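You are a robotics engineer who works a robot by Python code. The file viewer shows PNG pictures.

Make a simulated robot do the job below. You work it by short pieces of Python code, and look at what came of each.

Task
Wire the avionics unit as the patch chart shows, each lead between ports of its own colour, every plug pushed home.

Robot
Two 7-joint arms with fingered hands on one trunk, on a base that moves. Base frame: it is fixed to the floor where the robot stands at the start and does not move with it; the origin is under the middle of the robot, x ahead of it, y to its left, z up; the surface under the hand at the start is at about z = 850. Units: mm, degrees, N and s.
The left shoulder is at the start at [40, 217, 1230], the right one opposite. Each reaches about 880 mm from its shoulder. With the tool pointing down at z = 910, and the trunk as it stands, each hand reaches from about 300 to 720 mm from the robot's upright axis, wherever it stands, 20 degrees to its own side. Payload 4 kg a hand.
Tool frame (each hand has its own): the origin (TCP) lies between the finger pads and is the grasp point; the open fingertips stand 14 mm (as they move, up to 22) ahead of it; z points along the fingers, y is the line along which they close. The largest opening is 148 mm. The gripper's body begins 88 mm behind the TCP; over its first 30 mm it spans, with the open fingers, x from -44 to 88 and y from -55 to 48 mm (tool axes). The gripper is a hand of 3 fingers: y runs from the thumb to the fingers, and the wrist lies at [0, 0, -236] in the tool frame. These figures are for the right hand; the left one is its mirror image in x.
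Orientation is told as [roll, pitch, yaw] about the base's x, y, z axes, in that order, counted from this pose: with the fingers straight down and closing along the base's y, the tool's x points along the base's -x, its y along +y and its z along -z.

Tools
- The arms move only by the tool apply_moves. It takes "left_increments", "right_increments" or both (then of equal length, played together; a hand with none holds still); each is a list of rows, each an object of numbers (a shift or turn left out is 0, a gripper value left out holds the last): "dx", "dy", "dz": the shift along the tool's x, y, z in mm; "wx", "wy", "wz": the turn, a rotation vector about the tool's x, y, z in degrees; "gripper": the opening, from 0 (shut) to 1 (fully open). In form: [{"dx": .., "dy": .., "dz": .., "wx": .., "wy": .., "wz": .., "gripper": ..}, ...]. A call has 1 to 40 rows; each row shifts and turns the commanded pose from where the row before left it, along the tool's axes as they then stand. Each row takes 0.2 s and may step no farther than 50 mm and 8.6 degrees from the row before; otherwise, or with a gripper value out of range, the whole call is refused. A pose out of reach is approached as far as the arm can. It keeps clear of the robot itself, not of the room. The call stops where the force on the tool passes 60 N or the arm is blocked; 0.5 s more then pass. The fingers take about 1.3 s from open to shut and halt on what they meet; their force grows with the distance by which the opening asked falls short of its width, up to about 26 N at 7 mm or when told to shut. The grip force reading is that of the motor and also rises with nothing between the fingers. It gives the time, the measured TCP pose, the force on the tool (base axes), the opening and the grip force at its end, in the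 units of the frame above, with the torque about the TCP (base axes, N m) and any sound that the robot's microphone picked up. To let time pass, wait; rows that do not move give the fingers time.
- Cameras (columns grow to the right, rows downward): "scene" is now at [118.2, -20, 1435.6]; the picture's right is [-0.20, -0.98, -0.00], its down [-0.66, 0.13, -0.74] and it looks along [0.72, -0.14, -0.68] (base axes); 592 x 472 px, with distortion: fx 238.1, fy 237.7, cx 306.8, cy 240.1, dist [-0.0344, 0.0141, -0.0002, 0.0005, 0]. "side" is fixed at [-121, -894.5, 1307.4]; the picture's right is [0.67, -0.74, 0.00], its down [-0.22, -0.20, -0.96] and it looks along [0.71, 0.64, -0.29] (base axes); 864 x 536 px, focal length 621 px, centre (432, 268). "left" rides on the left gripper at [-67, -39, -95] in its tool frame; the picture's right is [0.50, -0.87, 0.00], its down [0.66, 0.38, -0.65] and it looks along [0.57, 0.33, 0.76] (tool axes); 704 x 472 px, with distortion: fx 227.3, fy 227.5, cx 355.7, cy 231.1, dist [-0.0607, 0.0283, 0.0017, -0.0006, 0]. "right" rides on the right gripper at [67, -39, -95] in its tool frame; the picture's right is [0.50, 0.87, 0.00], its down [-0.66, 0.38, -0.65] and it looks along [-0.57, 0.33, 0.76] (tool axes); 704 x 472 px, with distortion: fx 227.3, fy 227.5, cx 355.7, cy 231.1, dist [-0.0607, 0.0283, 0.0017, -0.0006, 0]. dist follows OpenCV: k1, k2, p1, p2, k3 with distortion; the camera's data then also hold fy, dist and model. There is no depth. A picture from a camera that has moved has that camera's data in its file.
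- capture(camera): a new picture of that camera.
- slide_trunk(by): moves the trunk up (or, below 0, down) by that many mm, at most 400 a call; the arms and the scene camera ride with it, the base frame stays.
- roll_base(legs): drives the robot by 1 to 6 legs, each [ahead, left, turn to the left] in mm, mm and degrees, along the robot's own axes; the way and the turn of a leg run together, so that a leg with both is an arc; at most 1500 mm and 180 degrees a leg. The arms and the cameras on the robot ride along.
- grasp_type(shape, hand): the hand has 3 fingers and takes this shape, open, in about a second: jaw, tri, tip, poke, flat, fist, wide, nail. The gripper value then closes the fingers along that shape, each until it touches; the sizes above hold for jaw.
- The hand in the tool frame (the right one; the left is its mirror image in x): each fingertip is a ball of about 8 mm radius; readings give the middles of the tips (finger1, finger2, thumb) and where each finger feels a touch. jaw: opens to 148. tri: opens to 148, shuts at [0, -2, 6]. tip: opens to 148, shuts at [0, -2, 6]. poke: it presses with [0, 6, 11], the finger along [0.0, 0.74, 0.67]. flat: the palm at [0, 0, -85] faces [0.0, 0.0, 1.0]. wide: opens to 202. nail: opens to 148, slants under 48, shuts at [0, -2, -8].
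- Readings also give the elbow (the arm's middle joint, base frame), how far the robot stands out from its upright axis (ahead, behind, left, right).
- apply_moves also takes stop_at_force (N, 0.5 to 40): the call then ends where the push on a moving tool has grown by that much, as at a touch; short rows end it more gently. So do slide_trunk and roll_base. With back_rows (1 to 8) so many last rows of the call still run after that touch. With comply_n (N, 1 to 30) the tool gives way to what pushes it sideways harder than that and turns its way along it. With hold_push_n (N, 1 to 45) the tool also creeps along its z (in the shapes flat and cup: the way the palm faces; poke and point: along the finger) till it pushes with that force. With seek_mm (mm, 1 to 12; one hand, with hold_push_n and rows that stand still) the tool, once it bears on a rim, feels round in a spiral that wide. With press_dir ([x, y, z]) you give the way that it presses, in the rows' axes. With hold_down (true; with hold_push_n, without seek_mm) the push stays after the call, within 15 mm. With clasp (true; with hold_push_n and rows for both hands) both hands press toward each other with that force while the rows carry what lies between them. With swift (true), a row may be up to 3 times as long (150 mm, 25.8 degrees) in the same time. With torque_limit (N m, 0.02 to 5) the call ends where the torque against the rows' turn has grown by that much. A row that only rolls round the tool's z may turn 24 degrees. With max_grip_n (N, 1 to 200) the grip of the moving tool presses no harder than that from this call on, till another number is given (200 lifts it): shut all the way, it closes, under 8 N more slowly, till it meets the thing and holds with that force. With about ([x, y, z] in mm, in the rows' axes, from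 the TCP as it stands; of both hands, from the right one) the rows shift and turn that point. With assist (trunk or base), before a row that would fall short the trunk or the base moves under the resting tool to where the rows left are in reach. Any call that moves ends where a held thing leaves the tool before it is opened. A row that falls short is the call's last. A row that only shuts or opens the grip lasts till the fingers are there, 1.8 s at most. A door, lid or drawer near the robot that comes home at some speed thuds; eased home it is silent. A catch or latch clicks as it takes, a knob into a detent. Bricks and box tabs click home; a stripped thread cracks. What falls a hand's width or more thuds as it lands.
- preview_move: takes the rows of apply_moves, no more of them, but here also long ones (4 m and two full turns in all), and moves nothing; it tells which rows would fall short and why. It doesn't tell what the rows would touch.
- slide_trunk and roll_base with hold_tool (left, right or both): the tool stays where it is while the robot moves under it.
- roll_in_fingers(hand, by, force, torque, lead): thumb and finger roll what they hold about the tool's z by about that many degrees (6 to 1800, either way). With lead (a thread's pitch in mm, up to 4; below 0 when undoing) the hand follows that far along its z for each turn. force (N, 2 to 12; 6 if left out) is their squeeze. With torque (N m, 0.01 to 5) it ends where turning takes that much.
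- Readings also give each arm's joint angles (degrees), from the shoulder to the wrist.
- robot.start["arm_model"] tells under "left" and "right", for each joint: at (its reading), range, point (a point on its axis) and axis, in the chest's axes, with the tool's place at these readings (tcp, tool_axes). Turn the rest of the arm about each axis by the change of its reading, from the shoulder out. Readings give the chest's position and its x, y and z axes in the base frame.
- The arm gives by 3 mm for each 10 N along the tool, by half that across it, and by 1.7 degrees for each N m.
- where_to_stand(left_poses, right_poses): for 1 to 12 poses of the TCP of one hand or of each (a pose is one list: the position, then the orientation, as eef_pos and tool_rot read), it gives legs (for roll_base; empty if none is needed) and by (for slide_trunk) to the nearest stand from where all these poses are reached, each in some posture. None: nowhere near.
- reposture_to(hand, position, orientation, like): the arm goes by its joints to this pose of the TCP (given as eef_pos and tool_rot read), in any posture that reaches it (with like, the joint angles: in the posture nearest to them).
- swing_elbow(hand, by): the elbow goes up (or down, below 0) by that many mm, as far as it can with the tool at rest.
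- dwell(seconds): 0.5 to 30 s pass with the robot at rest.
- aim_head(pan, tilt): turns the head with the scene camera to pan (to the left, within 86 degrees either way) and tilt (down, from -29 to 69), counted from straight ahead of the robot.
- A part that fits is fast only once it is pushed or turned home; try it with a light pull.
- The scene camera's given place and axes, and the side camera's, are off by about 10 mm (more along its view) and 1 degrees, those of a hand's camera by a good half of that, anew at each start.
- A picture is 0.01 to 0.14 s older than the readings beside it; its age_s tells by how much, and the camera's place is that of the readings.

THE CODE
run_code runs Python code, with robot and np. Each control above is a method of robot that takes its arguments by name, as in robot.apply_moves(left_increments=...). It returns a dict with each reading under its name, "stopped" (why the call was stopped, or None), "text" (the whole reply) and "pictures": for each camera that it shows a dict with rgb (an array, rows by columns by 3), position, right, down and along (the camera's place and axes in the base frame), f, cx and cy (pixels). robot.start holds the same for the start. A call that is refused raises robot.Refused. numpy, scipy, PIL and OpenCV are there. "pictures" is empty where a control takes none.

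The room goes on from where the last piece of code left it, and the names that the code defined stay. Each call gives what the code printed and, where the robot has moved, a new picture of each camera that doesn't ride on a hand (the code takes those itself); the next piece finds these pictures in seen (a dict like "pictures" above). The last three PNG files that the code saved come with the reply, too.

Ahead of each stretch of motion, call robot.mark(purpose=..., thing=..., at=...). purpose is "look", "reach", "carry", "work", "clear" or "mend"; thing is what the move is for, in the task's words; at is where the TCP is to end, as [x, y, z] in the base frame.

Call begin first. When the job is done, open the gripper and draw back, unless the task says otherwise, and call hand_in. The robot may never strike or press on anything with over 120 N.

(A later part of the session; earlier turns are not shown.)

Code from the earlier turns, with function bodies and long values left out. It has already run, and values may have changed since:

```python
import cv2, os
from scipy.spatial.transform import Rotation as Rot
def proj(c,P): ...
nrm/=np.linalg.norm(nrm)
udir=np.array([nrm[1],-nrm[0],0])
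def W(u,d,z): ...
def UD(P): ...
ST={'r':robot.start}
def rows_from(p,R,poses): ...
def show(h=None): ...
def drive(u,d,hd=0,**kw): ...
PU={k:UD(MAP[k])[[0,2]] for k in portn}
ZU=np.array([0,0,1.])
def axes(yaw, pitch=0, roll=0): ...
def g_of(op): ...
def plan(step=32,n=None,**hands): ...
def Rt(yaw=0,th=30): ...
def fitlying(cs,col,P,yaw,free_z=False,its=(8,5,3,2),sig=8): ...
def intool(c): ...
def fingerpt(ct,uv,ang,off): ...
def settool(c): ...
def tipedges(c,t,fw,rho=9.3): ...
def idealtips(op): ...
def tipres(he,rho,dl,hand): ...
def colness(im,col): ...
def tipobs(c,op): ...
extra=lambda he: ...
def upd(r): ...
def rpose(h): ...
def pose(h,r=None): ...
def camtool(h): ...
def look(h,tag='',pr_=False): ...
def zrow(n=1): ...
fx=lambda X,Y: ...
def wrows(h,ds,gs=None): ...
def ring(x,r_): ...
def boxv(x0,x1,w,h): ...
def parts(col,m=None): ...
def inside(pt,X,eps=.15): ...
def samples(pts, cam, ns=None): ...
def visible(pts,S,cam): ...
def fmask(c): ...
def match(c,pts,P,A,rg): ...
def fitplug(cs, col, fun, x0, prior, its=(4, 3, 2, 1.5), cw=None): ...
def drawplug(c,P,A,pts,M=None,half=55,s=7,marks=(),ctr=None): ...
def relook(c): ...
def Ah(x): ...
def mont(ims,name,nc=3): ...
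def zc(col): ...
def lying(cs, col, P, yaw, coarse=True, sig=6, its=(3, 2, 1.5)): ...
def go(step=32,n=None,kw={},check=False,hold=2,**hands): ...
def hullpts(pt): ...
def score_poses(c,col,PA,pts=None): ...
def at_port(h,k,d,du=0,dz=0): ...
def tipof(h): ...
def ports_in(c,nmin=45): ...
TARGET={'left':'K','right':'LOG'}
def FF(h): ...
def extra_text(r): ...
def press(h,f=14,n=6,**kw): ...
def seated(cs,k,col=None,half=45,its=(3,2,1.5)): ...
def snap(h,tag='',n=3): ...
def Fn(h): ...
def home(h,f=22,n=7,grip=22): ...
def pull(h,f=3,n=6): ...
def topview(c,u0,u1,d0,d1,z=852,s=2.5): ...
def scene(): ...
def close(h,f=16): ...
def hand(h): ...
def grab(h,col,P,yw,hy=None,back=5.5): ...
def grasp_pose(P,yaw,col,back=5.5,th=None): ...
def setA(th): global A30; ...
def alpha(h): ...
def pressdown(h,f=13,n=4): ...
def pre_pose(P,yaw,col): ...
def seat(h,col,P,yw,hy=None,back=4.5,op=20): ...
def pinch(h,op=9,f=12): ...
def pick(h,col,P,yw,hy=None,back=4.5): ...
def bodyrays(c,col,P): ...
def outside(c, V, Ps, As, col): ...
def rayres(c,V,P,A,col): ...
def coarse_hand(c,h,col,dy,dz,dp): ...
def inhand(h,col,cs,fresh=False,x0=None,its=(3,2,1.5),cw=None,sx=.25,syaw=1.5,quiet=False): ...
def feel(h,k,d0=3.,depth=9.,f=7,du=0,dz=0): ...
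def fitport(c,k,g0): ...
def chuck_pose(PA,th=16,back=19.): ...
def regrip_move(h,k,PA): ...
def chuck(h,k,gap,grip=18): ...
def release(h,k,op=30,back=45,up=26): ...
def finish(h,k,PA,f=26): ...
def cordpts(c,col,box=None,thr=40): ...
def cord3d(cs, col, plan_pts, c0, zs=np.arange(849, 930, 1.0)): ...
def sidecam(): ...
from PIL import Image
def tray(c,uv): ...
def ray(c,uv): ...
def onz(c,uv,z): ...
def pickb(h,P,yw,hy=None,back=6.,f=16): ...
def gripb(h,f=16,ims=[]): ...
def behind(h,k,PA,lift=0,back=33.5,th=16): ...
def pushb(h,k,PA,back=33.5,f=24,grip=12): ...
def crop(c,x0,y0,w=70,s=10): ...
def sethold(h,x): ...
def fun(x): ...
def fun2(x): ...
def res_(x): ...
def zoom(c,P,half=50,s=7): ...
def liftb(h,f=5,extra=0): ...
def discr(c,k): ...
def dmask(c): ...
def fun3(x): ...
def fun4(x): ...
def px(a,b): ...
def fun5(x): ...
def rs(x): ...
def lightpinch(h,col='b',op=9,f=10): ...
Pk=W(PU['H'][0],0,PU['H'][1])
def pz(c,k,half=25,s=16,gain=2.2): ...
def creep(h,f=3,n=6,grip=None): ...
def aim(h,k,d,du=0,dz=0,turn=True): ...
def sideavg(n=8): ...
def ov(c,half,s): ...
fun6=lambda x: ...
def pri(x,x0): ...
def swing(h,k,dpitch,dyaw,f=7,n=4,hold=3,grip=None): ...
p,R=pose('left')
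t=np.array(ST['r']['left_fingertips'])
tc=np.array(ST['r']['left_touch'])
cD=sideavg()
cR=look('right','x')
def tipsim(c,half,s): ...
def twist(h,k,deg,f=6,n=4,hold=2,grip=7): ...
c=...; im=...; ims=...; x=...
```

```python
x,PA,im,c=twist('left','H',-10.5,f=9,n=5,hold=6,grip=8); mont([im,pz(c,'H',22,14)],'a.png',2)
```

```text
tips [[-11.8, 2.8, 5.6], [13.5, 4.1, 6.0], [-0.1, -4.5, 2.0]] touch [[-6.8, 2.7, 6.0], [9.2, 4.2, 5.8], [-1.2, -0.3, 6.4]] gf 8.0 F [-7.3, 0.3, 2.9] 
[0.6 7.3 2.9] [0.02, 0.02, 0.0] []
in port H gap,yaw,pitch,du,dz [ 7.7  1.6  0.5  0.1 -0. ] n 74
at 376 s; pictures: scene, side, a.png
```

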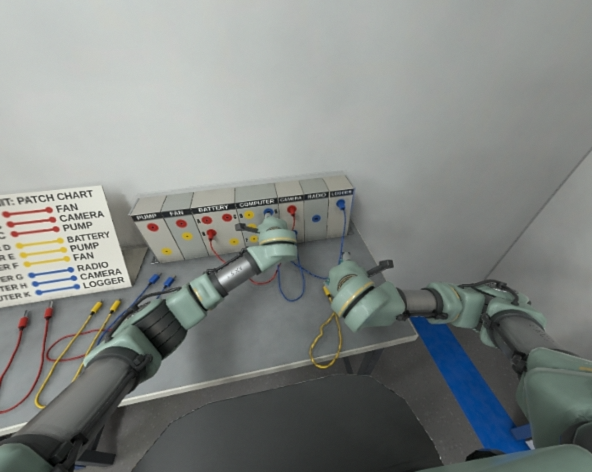

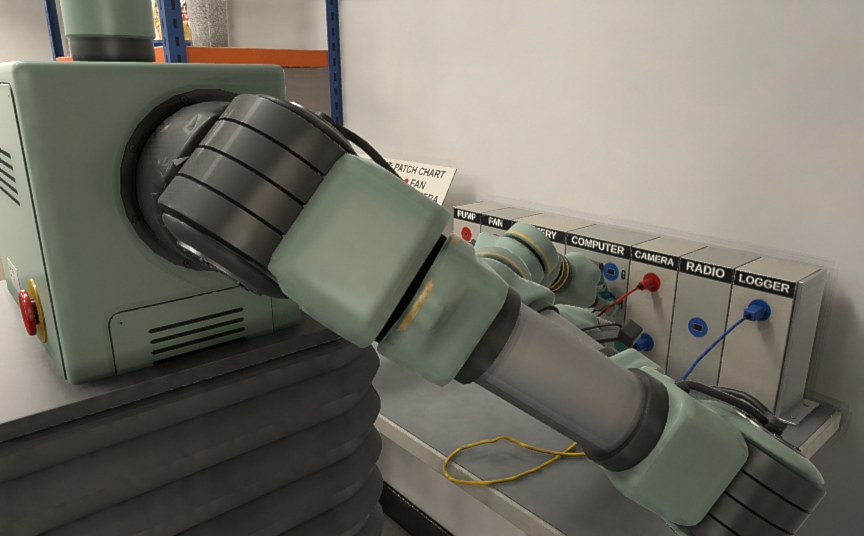

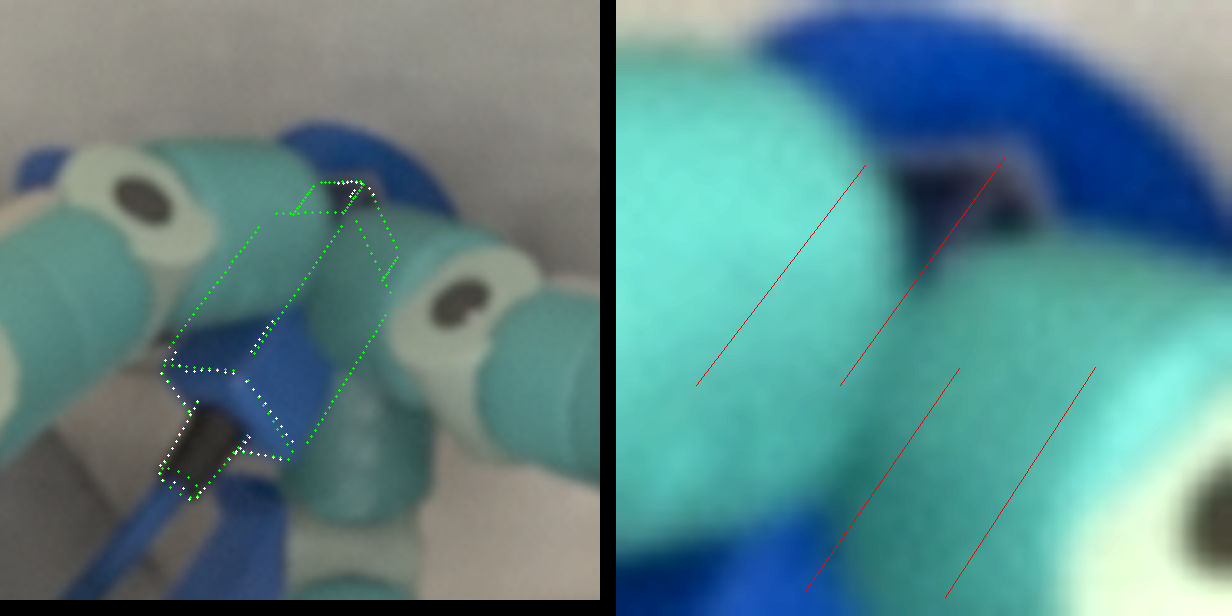

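```python
x,PA,im=behind('left','H',PA,lift=0,back=36); mont([im],'a.png'); show('left')
```

```text
behind [] [-0.5 -0.2  0.1] None
in port H gap,yaw,pitch,du,dz [ 9.1  1.5 -0.9 -0.1  0.3] n 120
 chuck centre from plug front [-31.6  -1.   -3.6]
left udz [338.2  46.3 947. ] rot [-13.6   0.1   0.2] F [0.3, 0.5, 0.1] open 26.8 gf 0.0 q [ 53.   6. -76.  84.   6. -88. -72.] elb [  83.  381. 1018.]
at 380 s; pictures: scene, side, a.png
```

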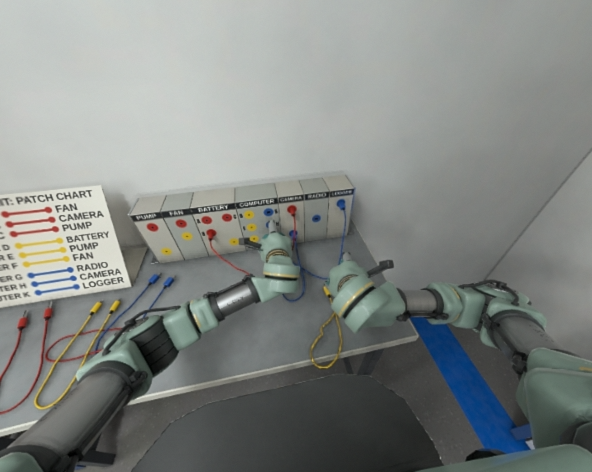

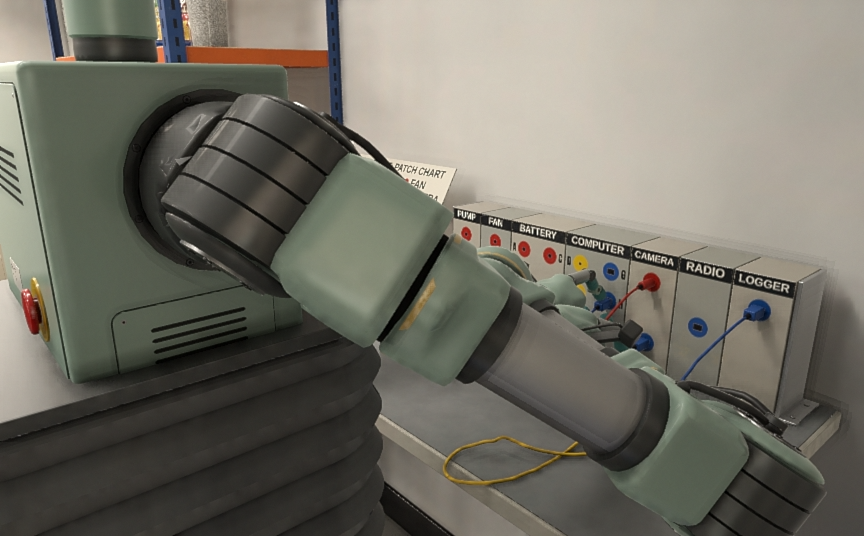

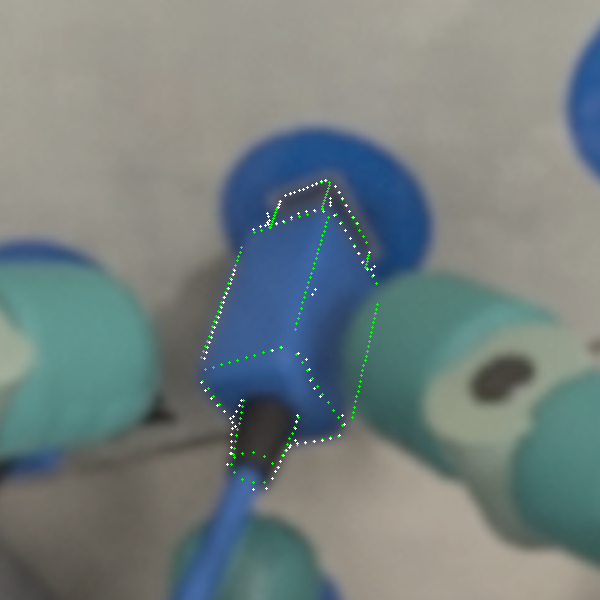

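```python
PA2=(PA[0]+ZU*.3,axes(0,0))
sn=pushb('left','H',PA2,back=34.,f=24,grip=9)
c=look('left','home'); x,PA,im=fitport(c,'H',3); mont([im],'a.png')
```

```text
tips [[-7.7, 4.2, 5.6], [10.1, 6.7, 6.0], [0.0, -7.4, 3.4]] touch [[-5.7, 5.9, 14.5], [5.9, 2.4, 7.2], [0.3, -8.4, 11.6]] gf 9.2 F [-2.6, 1.1, 1.2] 
home t 384.3 F [-4.8 22.7  3.8] tip d -7.1 [] gf 8.9
 tips [[-9.1, 5.1, 6.0], [10.1, 6.5, 4.9], [0.0, -6.5, 3.8]] touch [[-5.4, 5.5, 16.1], [6.8, 3.8, 9.9], [-1.7, -7.3, 11.6]] gf 8.9 F [-22.0, 7.5, 3.8] 
in port H gap,yaw,pitch,du,dz [ 1.  -0.1 -6.5 -0.3 -0.4] n 51
at 384 s; pictures: scene, side, a.png
```

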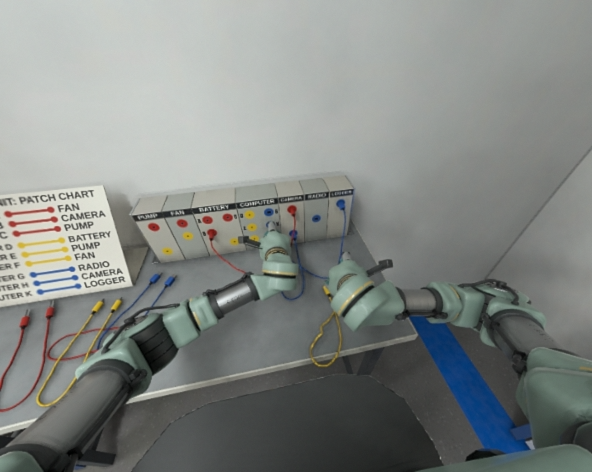

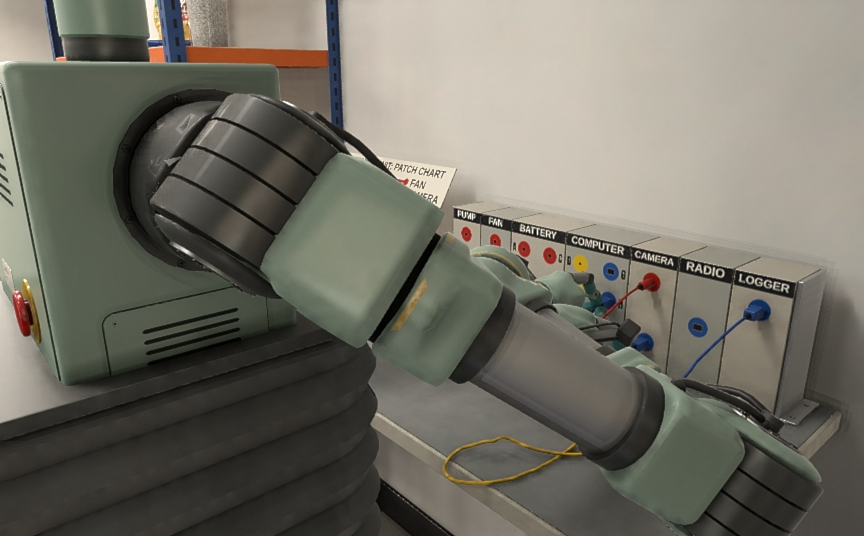

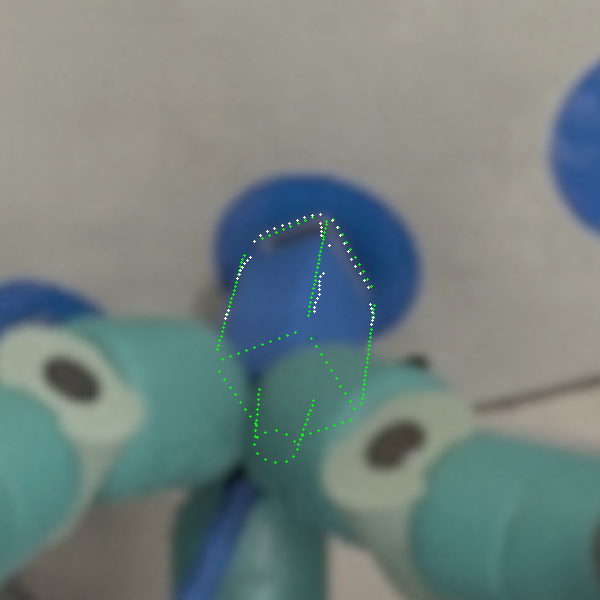

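```python
R=pose('left')[1]
rows=wrows('left',[-udir*.6+ZU*.4,-udir*.6+ZU*.4]+[0*ZU]*6)
r=upd(robot.apply_moves(left_increments=rows,hold_push_n=28,press_dir=[float(v) for v in R.T@nrm],max_grip_n=12)); hand('left'); print(Fn('left'),extra_text(r),UD(tipof('left')))
c=look('left','home'); x,PA,im=fitport(c,'H',3); mont([im,pz(c,'H',30,10)],'a.png')
```

```text
tips [[-8.8, 6.7, 6.4], [10.1, 6.5, 4.9], [0.5, -6.2, 2.4]] touch [[-7.2, 7.1, 15.4], [8.0, 5.2, 10.4], [-1.4, -6.5, 11.4]] gf 12.3 F [-26.1, 7.3, 2.9] 
[-4.1 26.8  2.9] [] [338.4  -9.1 949.5]
in port H gap,yaw,pitch,du,dz [ 0.5 -0.2  3.1 -0.2 -0.2] n 54
at 386 s; pictures: scene, side, a.png
```

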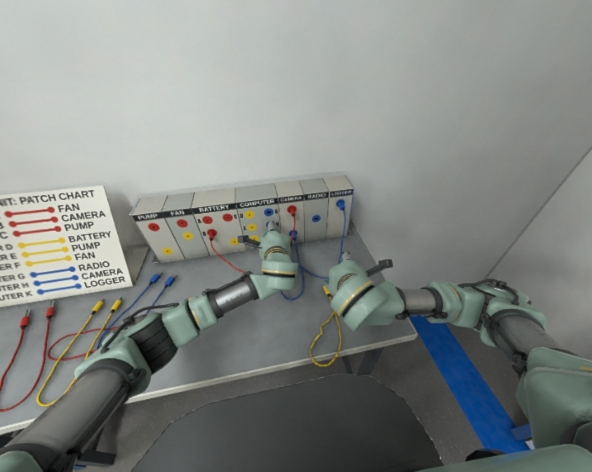

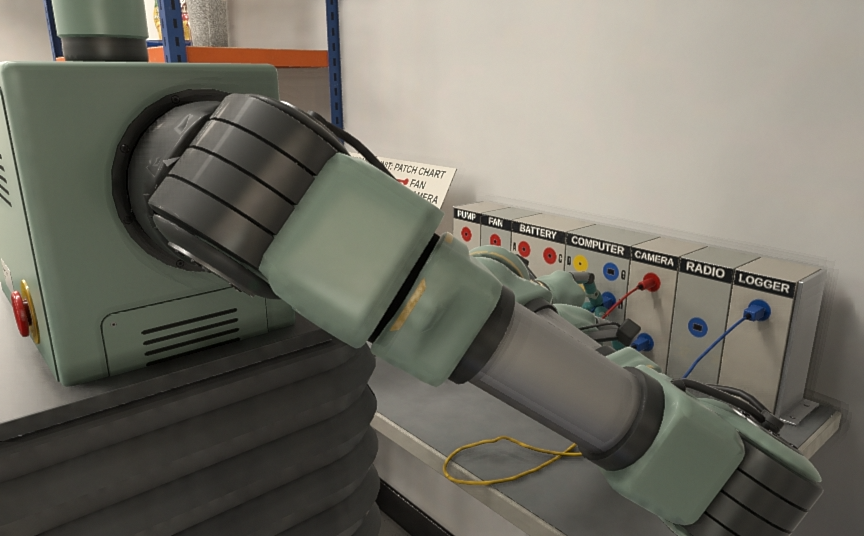

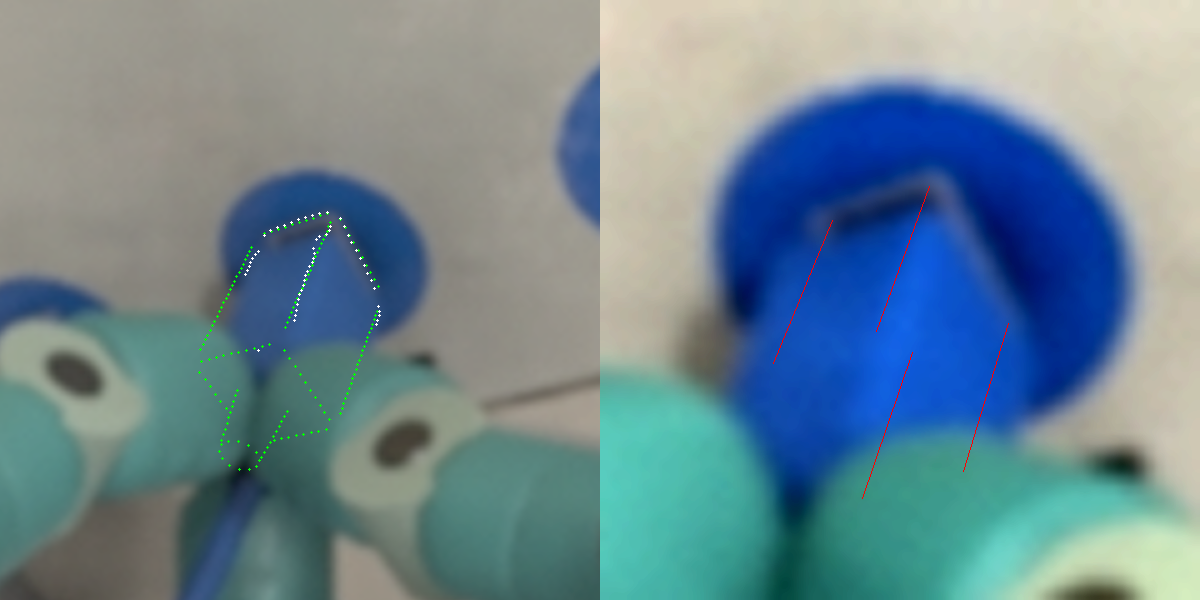

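```python
print(ST['r']['left_moment'])
R=pose('left')[1]
rows=wrows('left',[-udir*.7+ZU*.4,-udir*.7+ZU*.4,-udir*.6+ZU*.2]+[0*ZU]*5)
r=upd(robot.apply_moves(left_increments=rows,hold_push_n=33,press_dir=[float(v) for v in R.T@nrm],max_grip_n=16)); hand('left'); print(Fn('left'),r['left_moment'],extra_text(r),UD(tipof('left')))
c=look('left','home'); mont([pz(c,'H',45,8,1.6)],'a.png')
```

```text
[0.04, 0.06, 0.01]
 tips [[-8.8, 6.7, 6.4], [8.7, 8.0, 5.5], [0.5, -6.2, 2.4]] touch [[-6.8, 6.9, 14.9], [7.4, 4.9, 11.8], [-1.1, -5.9, 11.8]] gf 15.9 F [-32.6, 6.9, 2.6] snap
[-2.9 33.2  2.6] [0.05, 0.17, -0.08] ['heard: snap'] [338.1 -10.8 951.2]
at 388 s; pictures: scene, side, a.png
```

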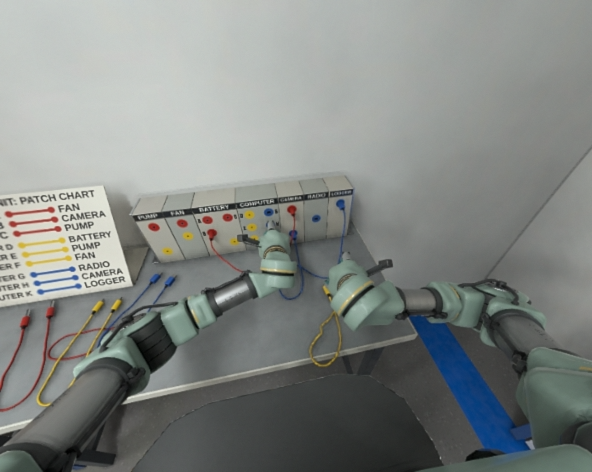

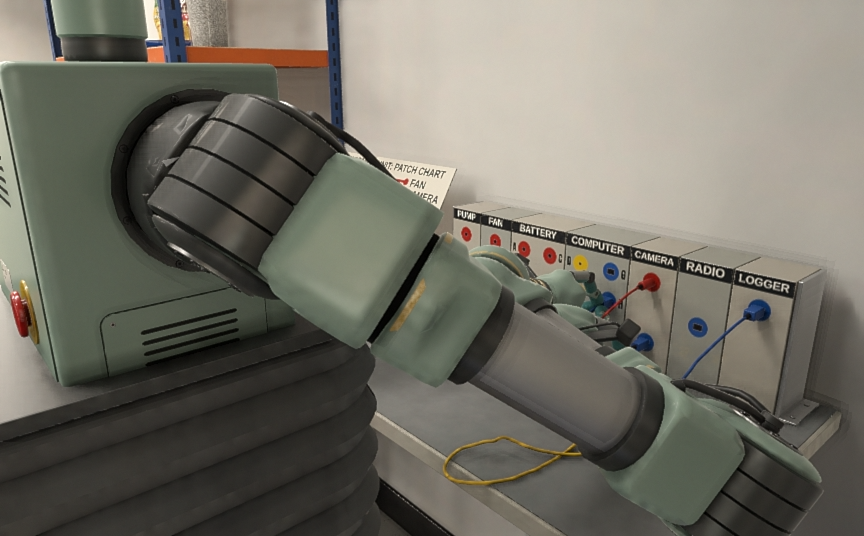

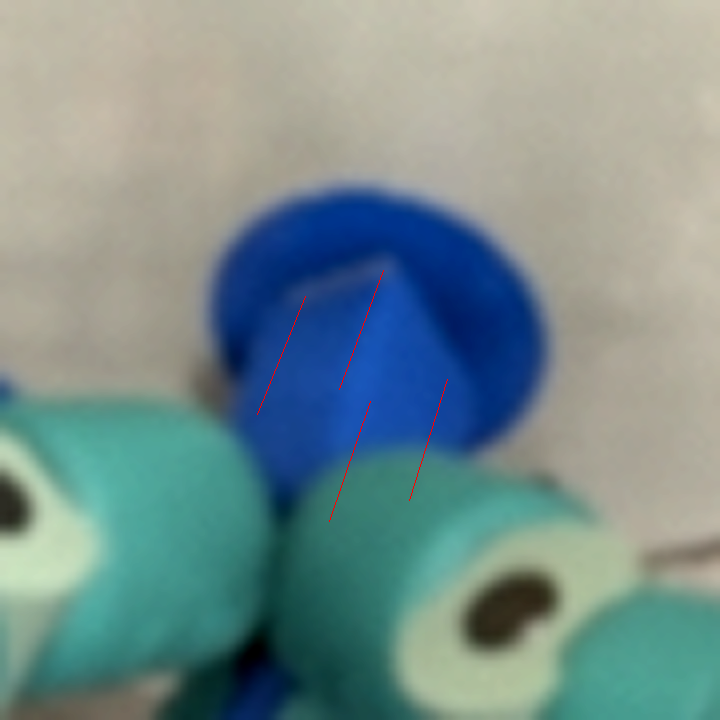

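```python
okp=pull('left',2.5,9); hand('left'); print(okp)
ims=release('left','H',30,42,24); show()
cL=look('left','chk'); ims+=seated([cL],'H')+seated([cL],'K'); mont(ims,'a.png')
```

```text
pull F [ 0.9 -4.1  1.1] went back 3.2 []
 tips [[-5.3, 1.4, 4.6], [8.5, 3.8, 4.3], [0.2, -7.1, 5.0]] touch [[-1.0, 0.5, 4.6], [4.5, 2.0, 6.6], [1.5, -7.8, 12.9]] gf 15.7 F [4.0, -1.4, 1.1] 
True
in port H gap,yaw,pitch,du,dz [ 0.5 -0.1 -0.4  0.  -0. ] n 108
left udz [331.5  87.  975.3] rot [-14.1   0.1  -0.2] F [0.9, -0.6, 0.2] open 30.7 gf 0.1 q [ 50.   8. -73.  97.   9. -98. -75.] elb [  68.  395. 1004.]
right udz [506.7 235.2 947.6] rot [  7.9  -0.3 -14.5] F [0.2, 0.0, 0.6] open 19.3 gf 0.1 q [  47.   38.  -71.  137.   60. -142.  -40.] elb [ 729.  458. 1030.]
seated H gap,du,dz,yaw,pitch [ 0.2  0.  -0.1  0.  -0.1] n [113]
seated K gap,du,dz,yaw,pitch [ 0.5 -0.2 -0.1  0.1  0.1] n [22]
at 392 s; pictures: scene, side, a.png
```

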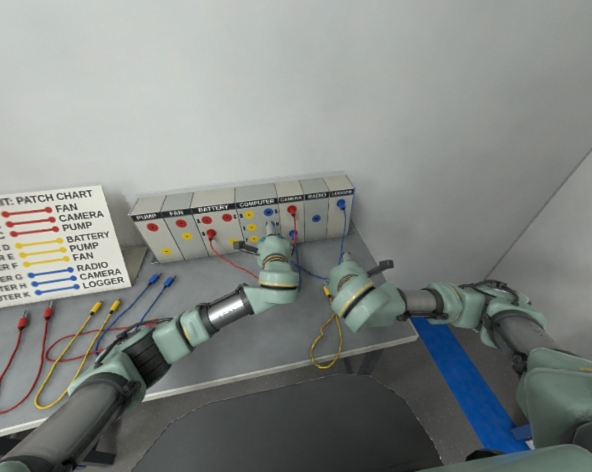

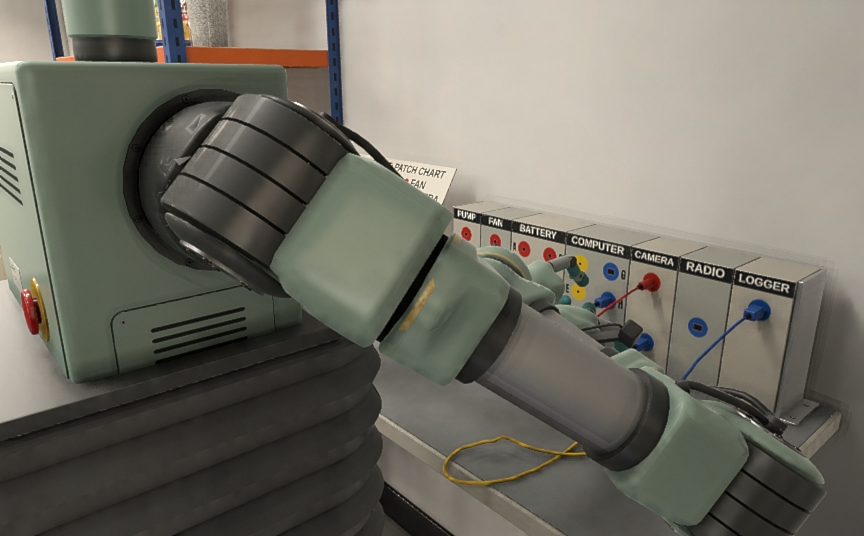

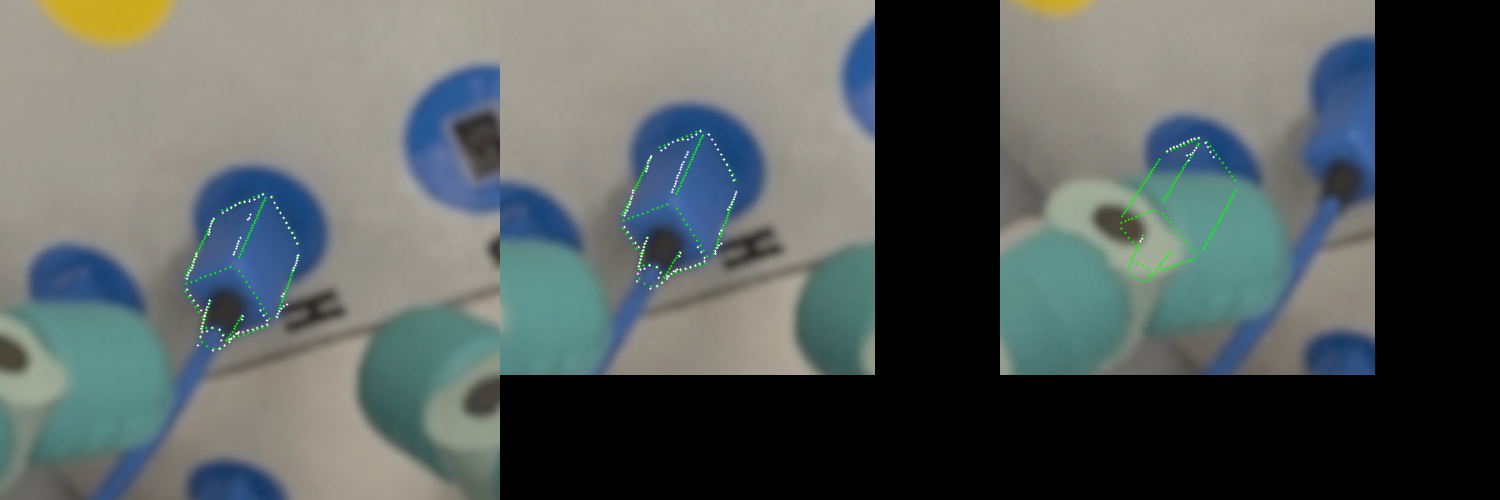

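```python
TARGET.clear()
robot.mark(purpose='reach',thing='yellow lead, left plug',at=list(W(469,250,885)))
r=go(step=30,check=True,left=dict(wp=[(W(335,135,990),Rt(0,24)),(W(370,215,965),Rt(0,38))],op=20),right=dict(wp=[(W(545,235,955),Rt(-8,38))]),hold=0)
r=drive(372,720); show()
cS=scene(); cL=look('left','y3',True); cR=look('right','y3',True)
mont([topview(c,330,640,120,440,855,2.2) for c in(cS,cR,cL)],'b.png',3)
```

```text
base [371.3 722.6   0. ] -0.11401844597495625
left udz [435.  212.3 966.3] rot [7.9 0.1 0.5] F [0.6, 0.0, 0.9] open 19.7 gf 0.1 q [  34.   -7.  -56.  113.   31. -136.  -80.] elb [227. 464. 944.]
right udz [604.5 233.8 955. ] rot [ 8.4  0.2 -7.8] F [-0.1, 1.0, 0.3] open 19.3 gf 0.1 q [  51.   50.  -74.  140.   51. -119.  -56.] elb [ 851.  480. 1076.]
left ports ['RAD'] vis-read [-1.5 -1.7 -0. ] maxres 0.1126168805618164
right ports ['C', 'D', 'G', 'RAD'] vis-read [ 0.6  0.4 -0.2] maxres 0.1195004281601939
at 396 s; pictures: scene, side, b.png
```

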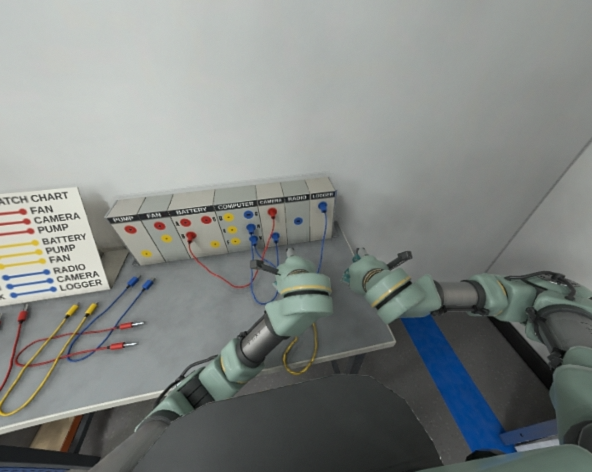

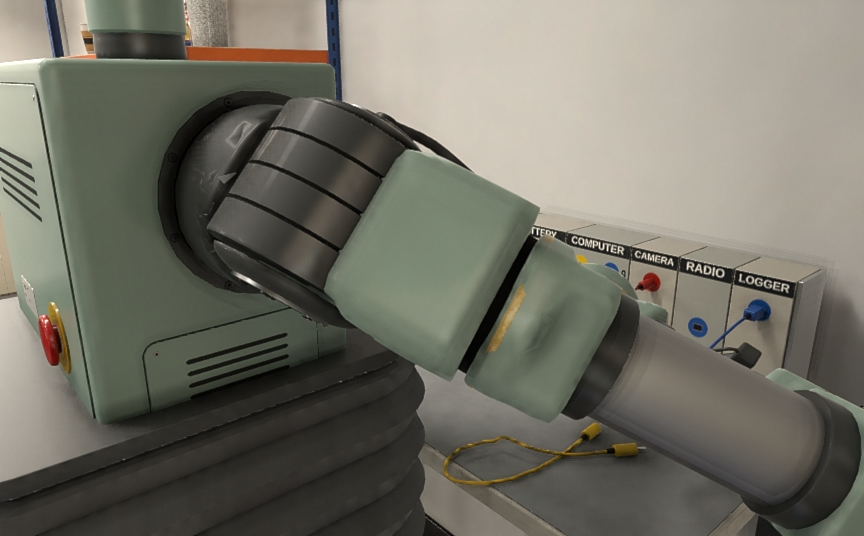

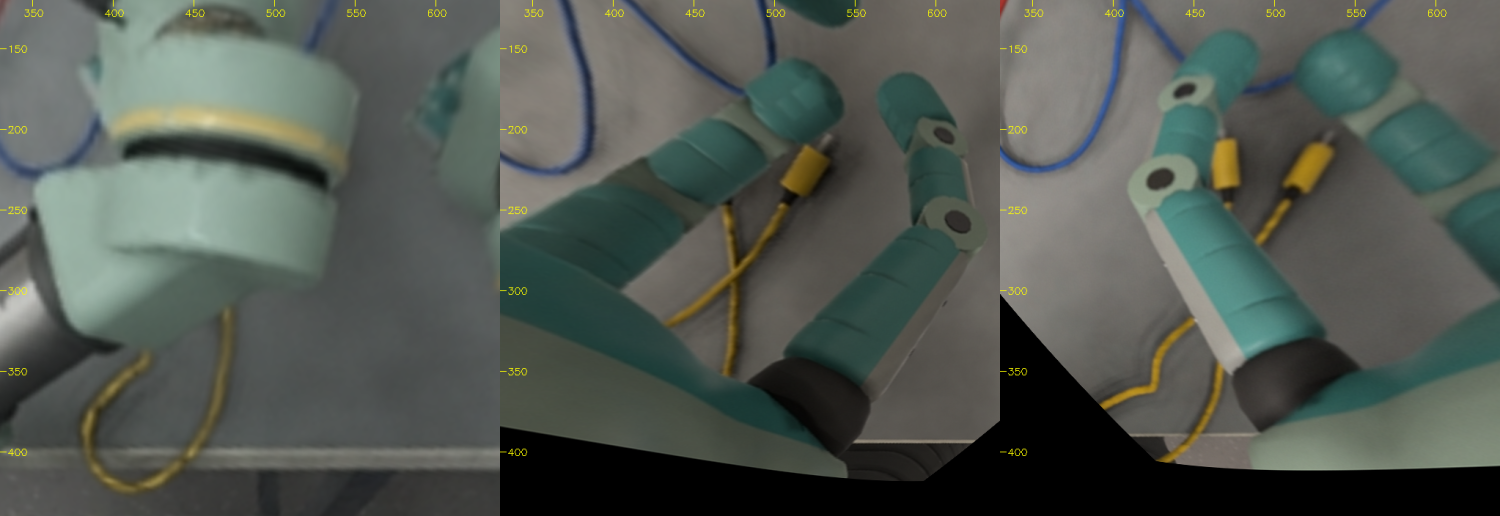

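```python
TH=42
Pb,yb,i1=lying([cL],'y',W(470,222,855),2); Pa,ya,i2=lying([cL,cR],'y',W(521,226,855),-33)
pl,Rl=pre_pose(Pb,yb,'y')
r=go(step=22,check=True,left=dict(wp=[(pl+ZU*25-udir*8,Rl),(pl,Rl)],op=20)); show('left')
cL=look('left','pre',True); Pb,yb,i3=lying([cL],'y',Pb,yb); Pa,ya,i4=lying([cL],'y',Pa,ya)
mont(i1+i2+i3+i4,'a.png'); Image.fromarray(cv2.resize(cL['rgb'],None,fx=2,fy=2,interpolation=cv2.INTER_CUBIC)).save('c.png')
```

```text
lying y [469.  222.5 855.5] 6.1 n [119]
lying y [520.  225.6 855.5] -32.2 n [169, 172]
left udz [473.7 253.  885.4] rot [12.2 -0.1  6.3] F [0.3, 1.1, 0.4] open 19.7 gf 0.0 q [  30.  -10.  -67.  101.   28. -135.  -65.] elb [246. 493. 932.]
left ports ['RAD'] vis-read [-0.6  0.  -0.1] maxres 0.06955215032027695
lying y [468.6 222.6 855.5] 4.6 n [111]
lying y [519.9 225.3 855.5] -32.1 n [70]
at 398 s; pictures: scene, side, a.png, c.png
```

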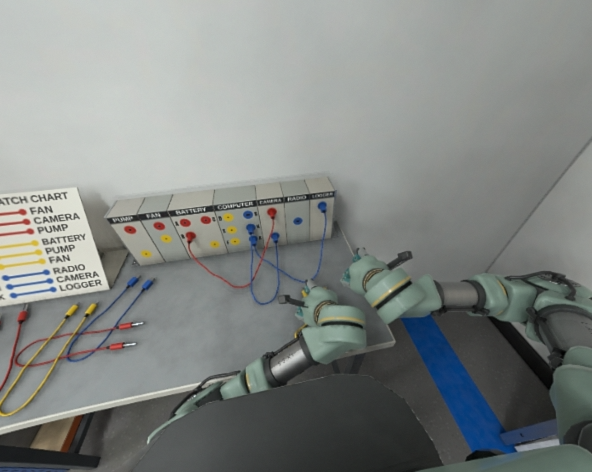

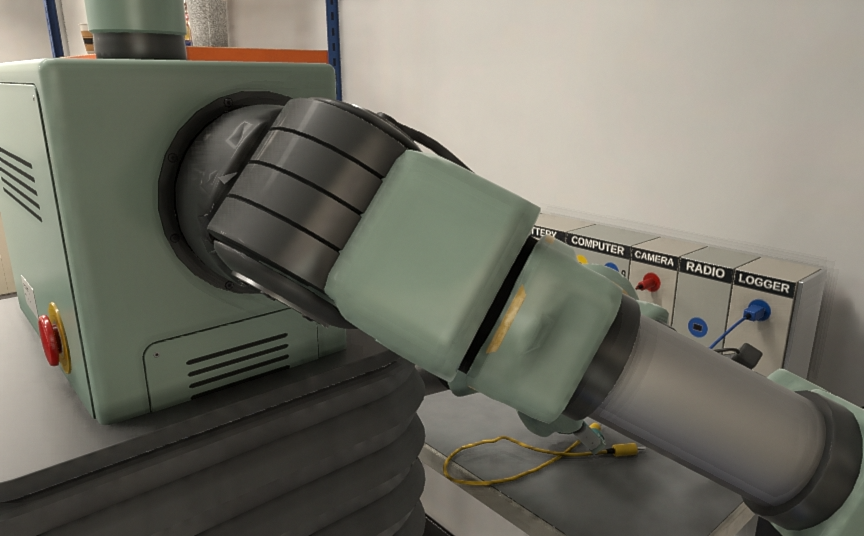

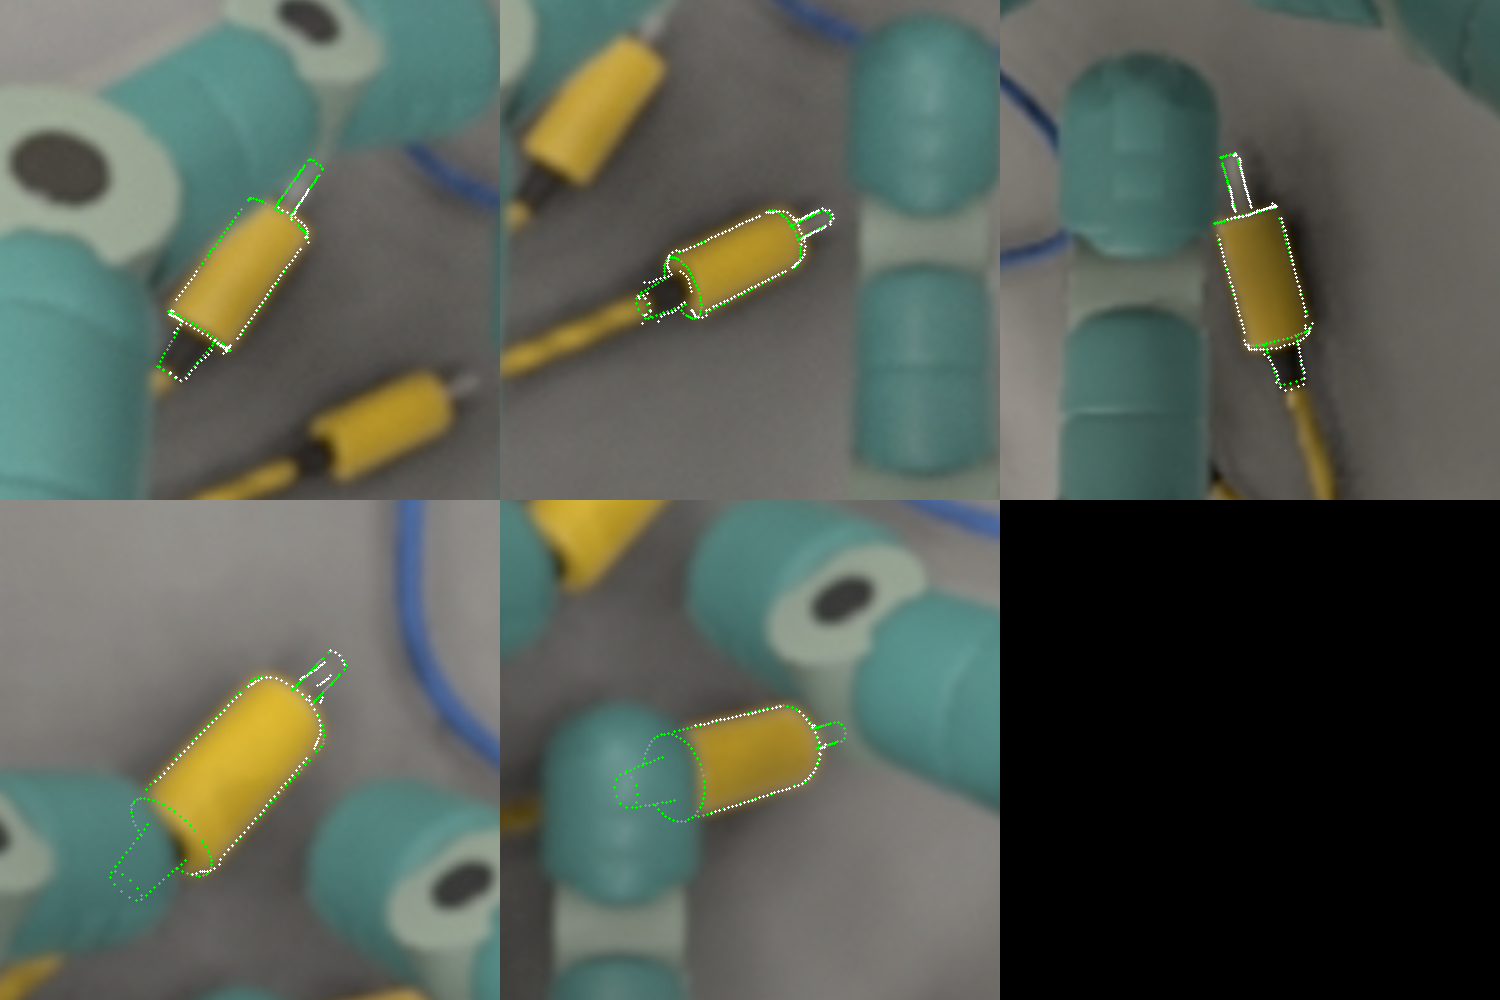

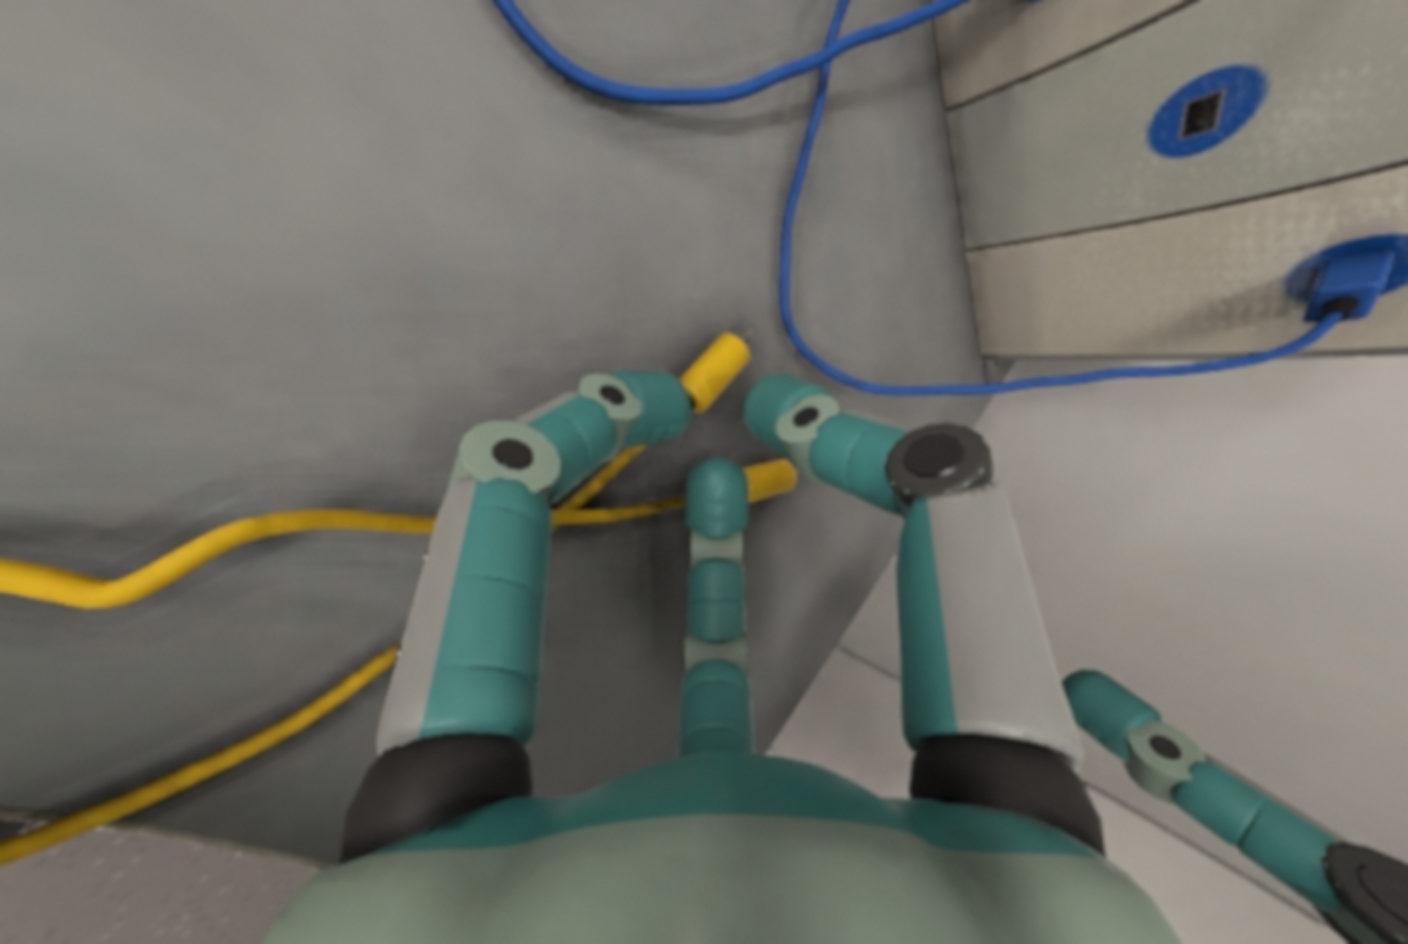

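```python
ok,ims=pick('left','y',Pb,yb,None,5.5); mont(ims,'a.png'); show('left')
```

```text
lying y [469.5 222.6 855.5] 3.5 n [110]
seat: plug from pinch [ 6.3 -0.3 -3.5] z 869.0 touch [[-18.1, 15.7, 11.6], [36.1, 23.8, -9.2], None] F [-0.1, 1.3, 1.1]
 tips [[-15.2, 6.7, 5.9], [14.4, 6.8, 4.7], [0.0, -17.8, 5.9]] touch [[-18.1, 12.7, 11.2], [17.1, 13.6, 11.2], None] gf 0.1 F [-1.3, 0.5, 12.5] 
 tips [[-12.5, 3.3, 3.2], [13.5, 4.4, 4.0], [0.2, -14.6, 4.5]] touch [[-12.7, 7.3, 7.3], [11.2, 7.3, 8.3], None] gf 2.4 F [-0.4, 0.6, 5.1] 
STOPPED: stopped in row 4 (left hand): the held thing left the tool; the commanded pose is now the measured one
 tips [[-12.5, 5.4, 4.8], [13.8, 6.0, 4.6], [0.6, -14.4, 4.8]] touch [[-6.8, 7.2, 6.4], [7.6, 7.6, 6.2], None] gf 1.7 F [0.3, 0.1, 0.3] 
left in tool [-0.3 -5.3 19.3  1.6  3.9 -0. ] n [75] | tip udz [466.9 196.6 859.5] ypr [ 6.   3.8 -0. ]
 tips from plug front (along, side, up) [-18.1  -0.5   2.8] thumb [-3.6 -0.8 16.8] gap 26.3
pick ok True
left udz [470.  227.8 867.6] rot [12.2  0.   4.2] F [0.3, 0.1, 0.3] open 17.6 gf 1.7 q [  34.   -6.  -69.   98.   28. -126.  -67.] elb [223. 468. 941.]
at 406 s; pictures: scene, side, a.png
```

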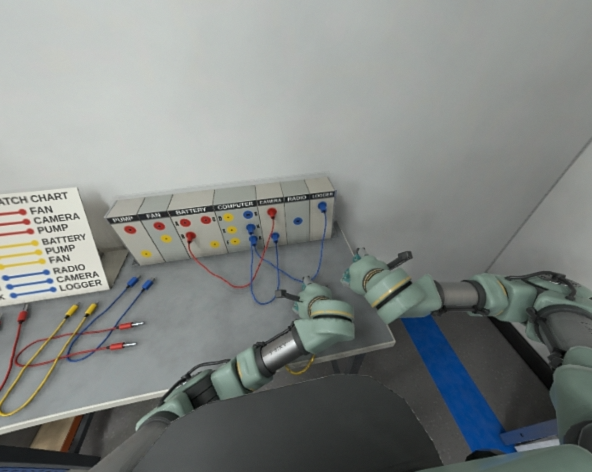

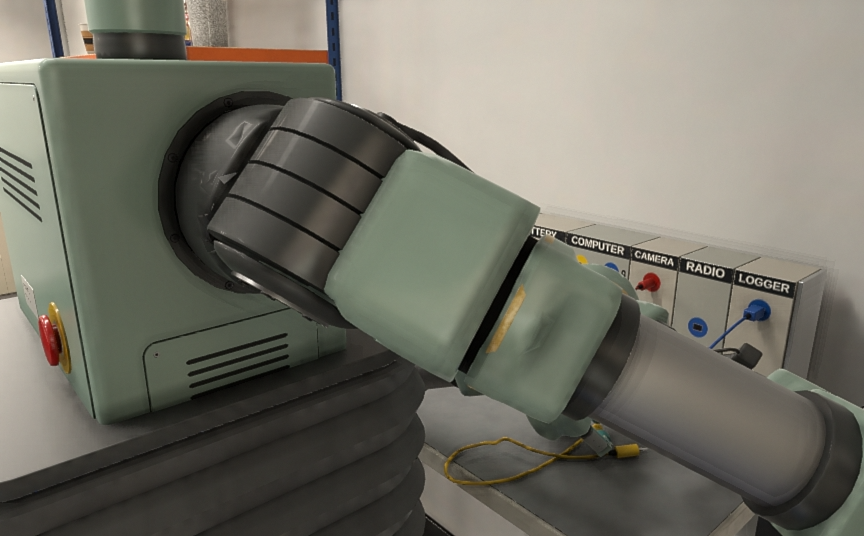

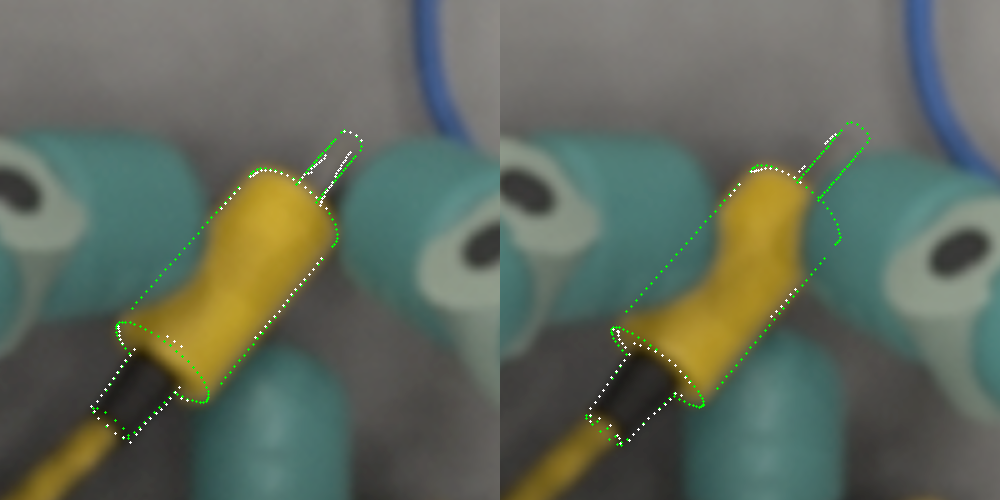

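```python
def held(h):
    t=ST['r'].get(h+'_touch'); return bool(t) and t[0] is not None and t[1] is not None
robot.mark(purpose='carry',thing='yellow lead, left plug',at=list(W(340,262,935)))
r=upd(robot.apply_moves(left_increments=wrows('left',[ZU*4,ZU*7,ZU*8,ZU*5,0*ZU]),max_grip_n=3)); hand('left')
if held('left'):
    p0,R0=pose('left')
    r=go(step=22,check=True,left=dict(wp=[(p0+ZU*22-udir*35-nrm*12,R0),(W(325,255,935),Rt(0,42))])); hand('left')
    cL=look('left','held',True); cR=look('right','y3',True); cS=scene()
    ims=inhand('left','y',[cL]); alpha('left'); mont(ims,'a.png')
    mont([topview(c,280,640,120,440,855,2.) for c in(cS,cR,cL)],'b.png',3)
```

```text
tips [[-12.5, 5.4, 4.8], [13.1, 6.3, 6.1], [-0.1, -12.8, 5.3]] touch [[-7.1, 7.2, 6.9], [6.6, 7.2, 6.7], None] gf 2.9 F [0.0, -1.0, -0.1] 
 tips [[-12.5, 5.4, 4.8], [13.1, 6.3, 6.1], [-0.1, -12.8, 5.3]] touch [[-7.2, 7.1, 6.3], [7.3, 6.3, 6.1], None] gf 2.9 F [-0.2, 0.1, -0.3] 
left ports ['G', 'RAD'] vis-read [-1.3 -1.1  0.4] maxres 0.05502964060772797
right ports ['C', 'D', 'G', 'RAD'] vis-read [-0.8 -0.4 -1.5] maxres 0.10159452464216656
left in tool [-1.2 -6.5 18.8  4.6 10.3  0. ] n [88] | tip udz [319.6 223.7 930.2] ypr [ 4.9 10.4  0.4]
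 tips from plug front (along, side, up) [-18.  -0.   3.] thumb [-3.3 -0.6 14.5] gap 25.6
at 415 s; pictures: scene, side, a.png, b.png
```

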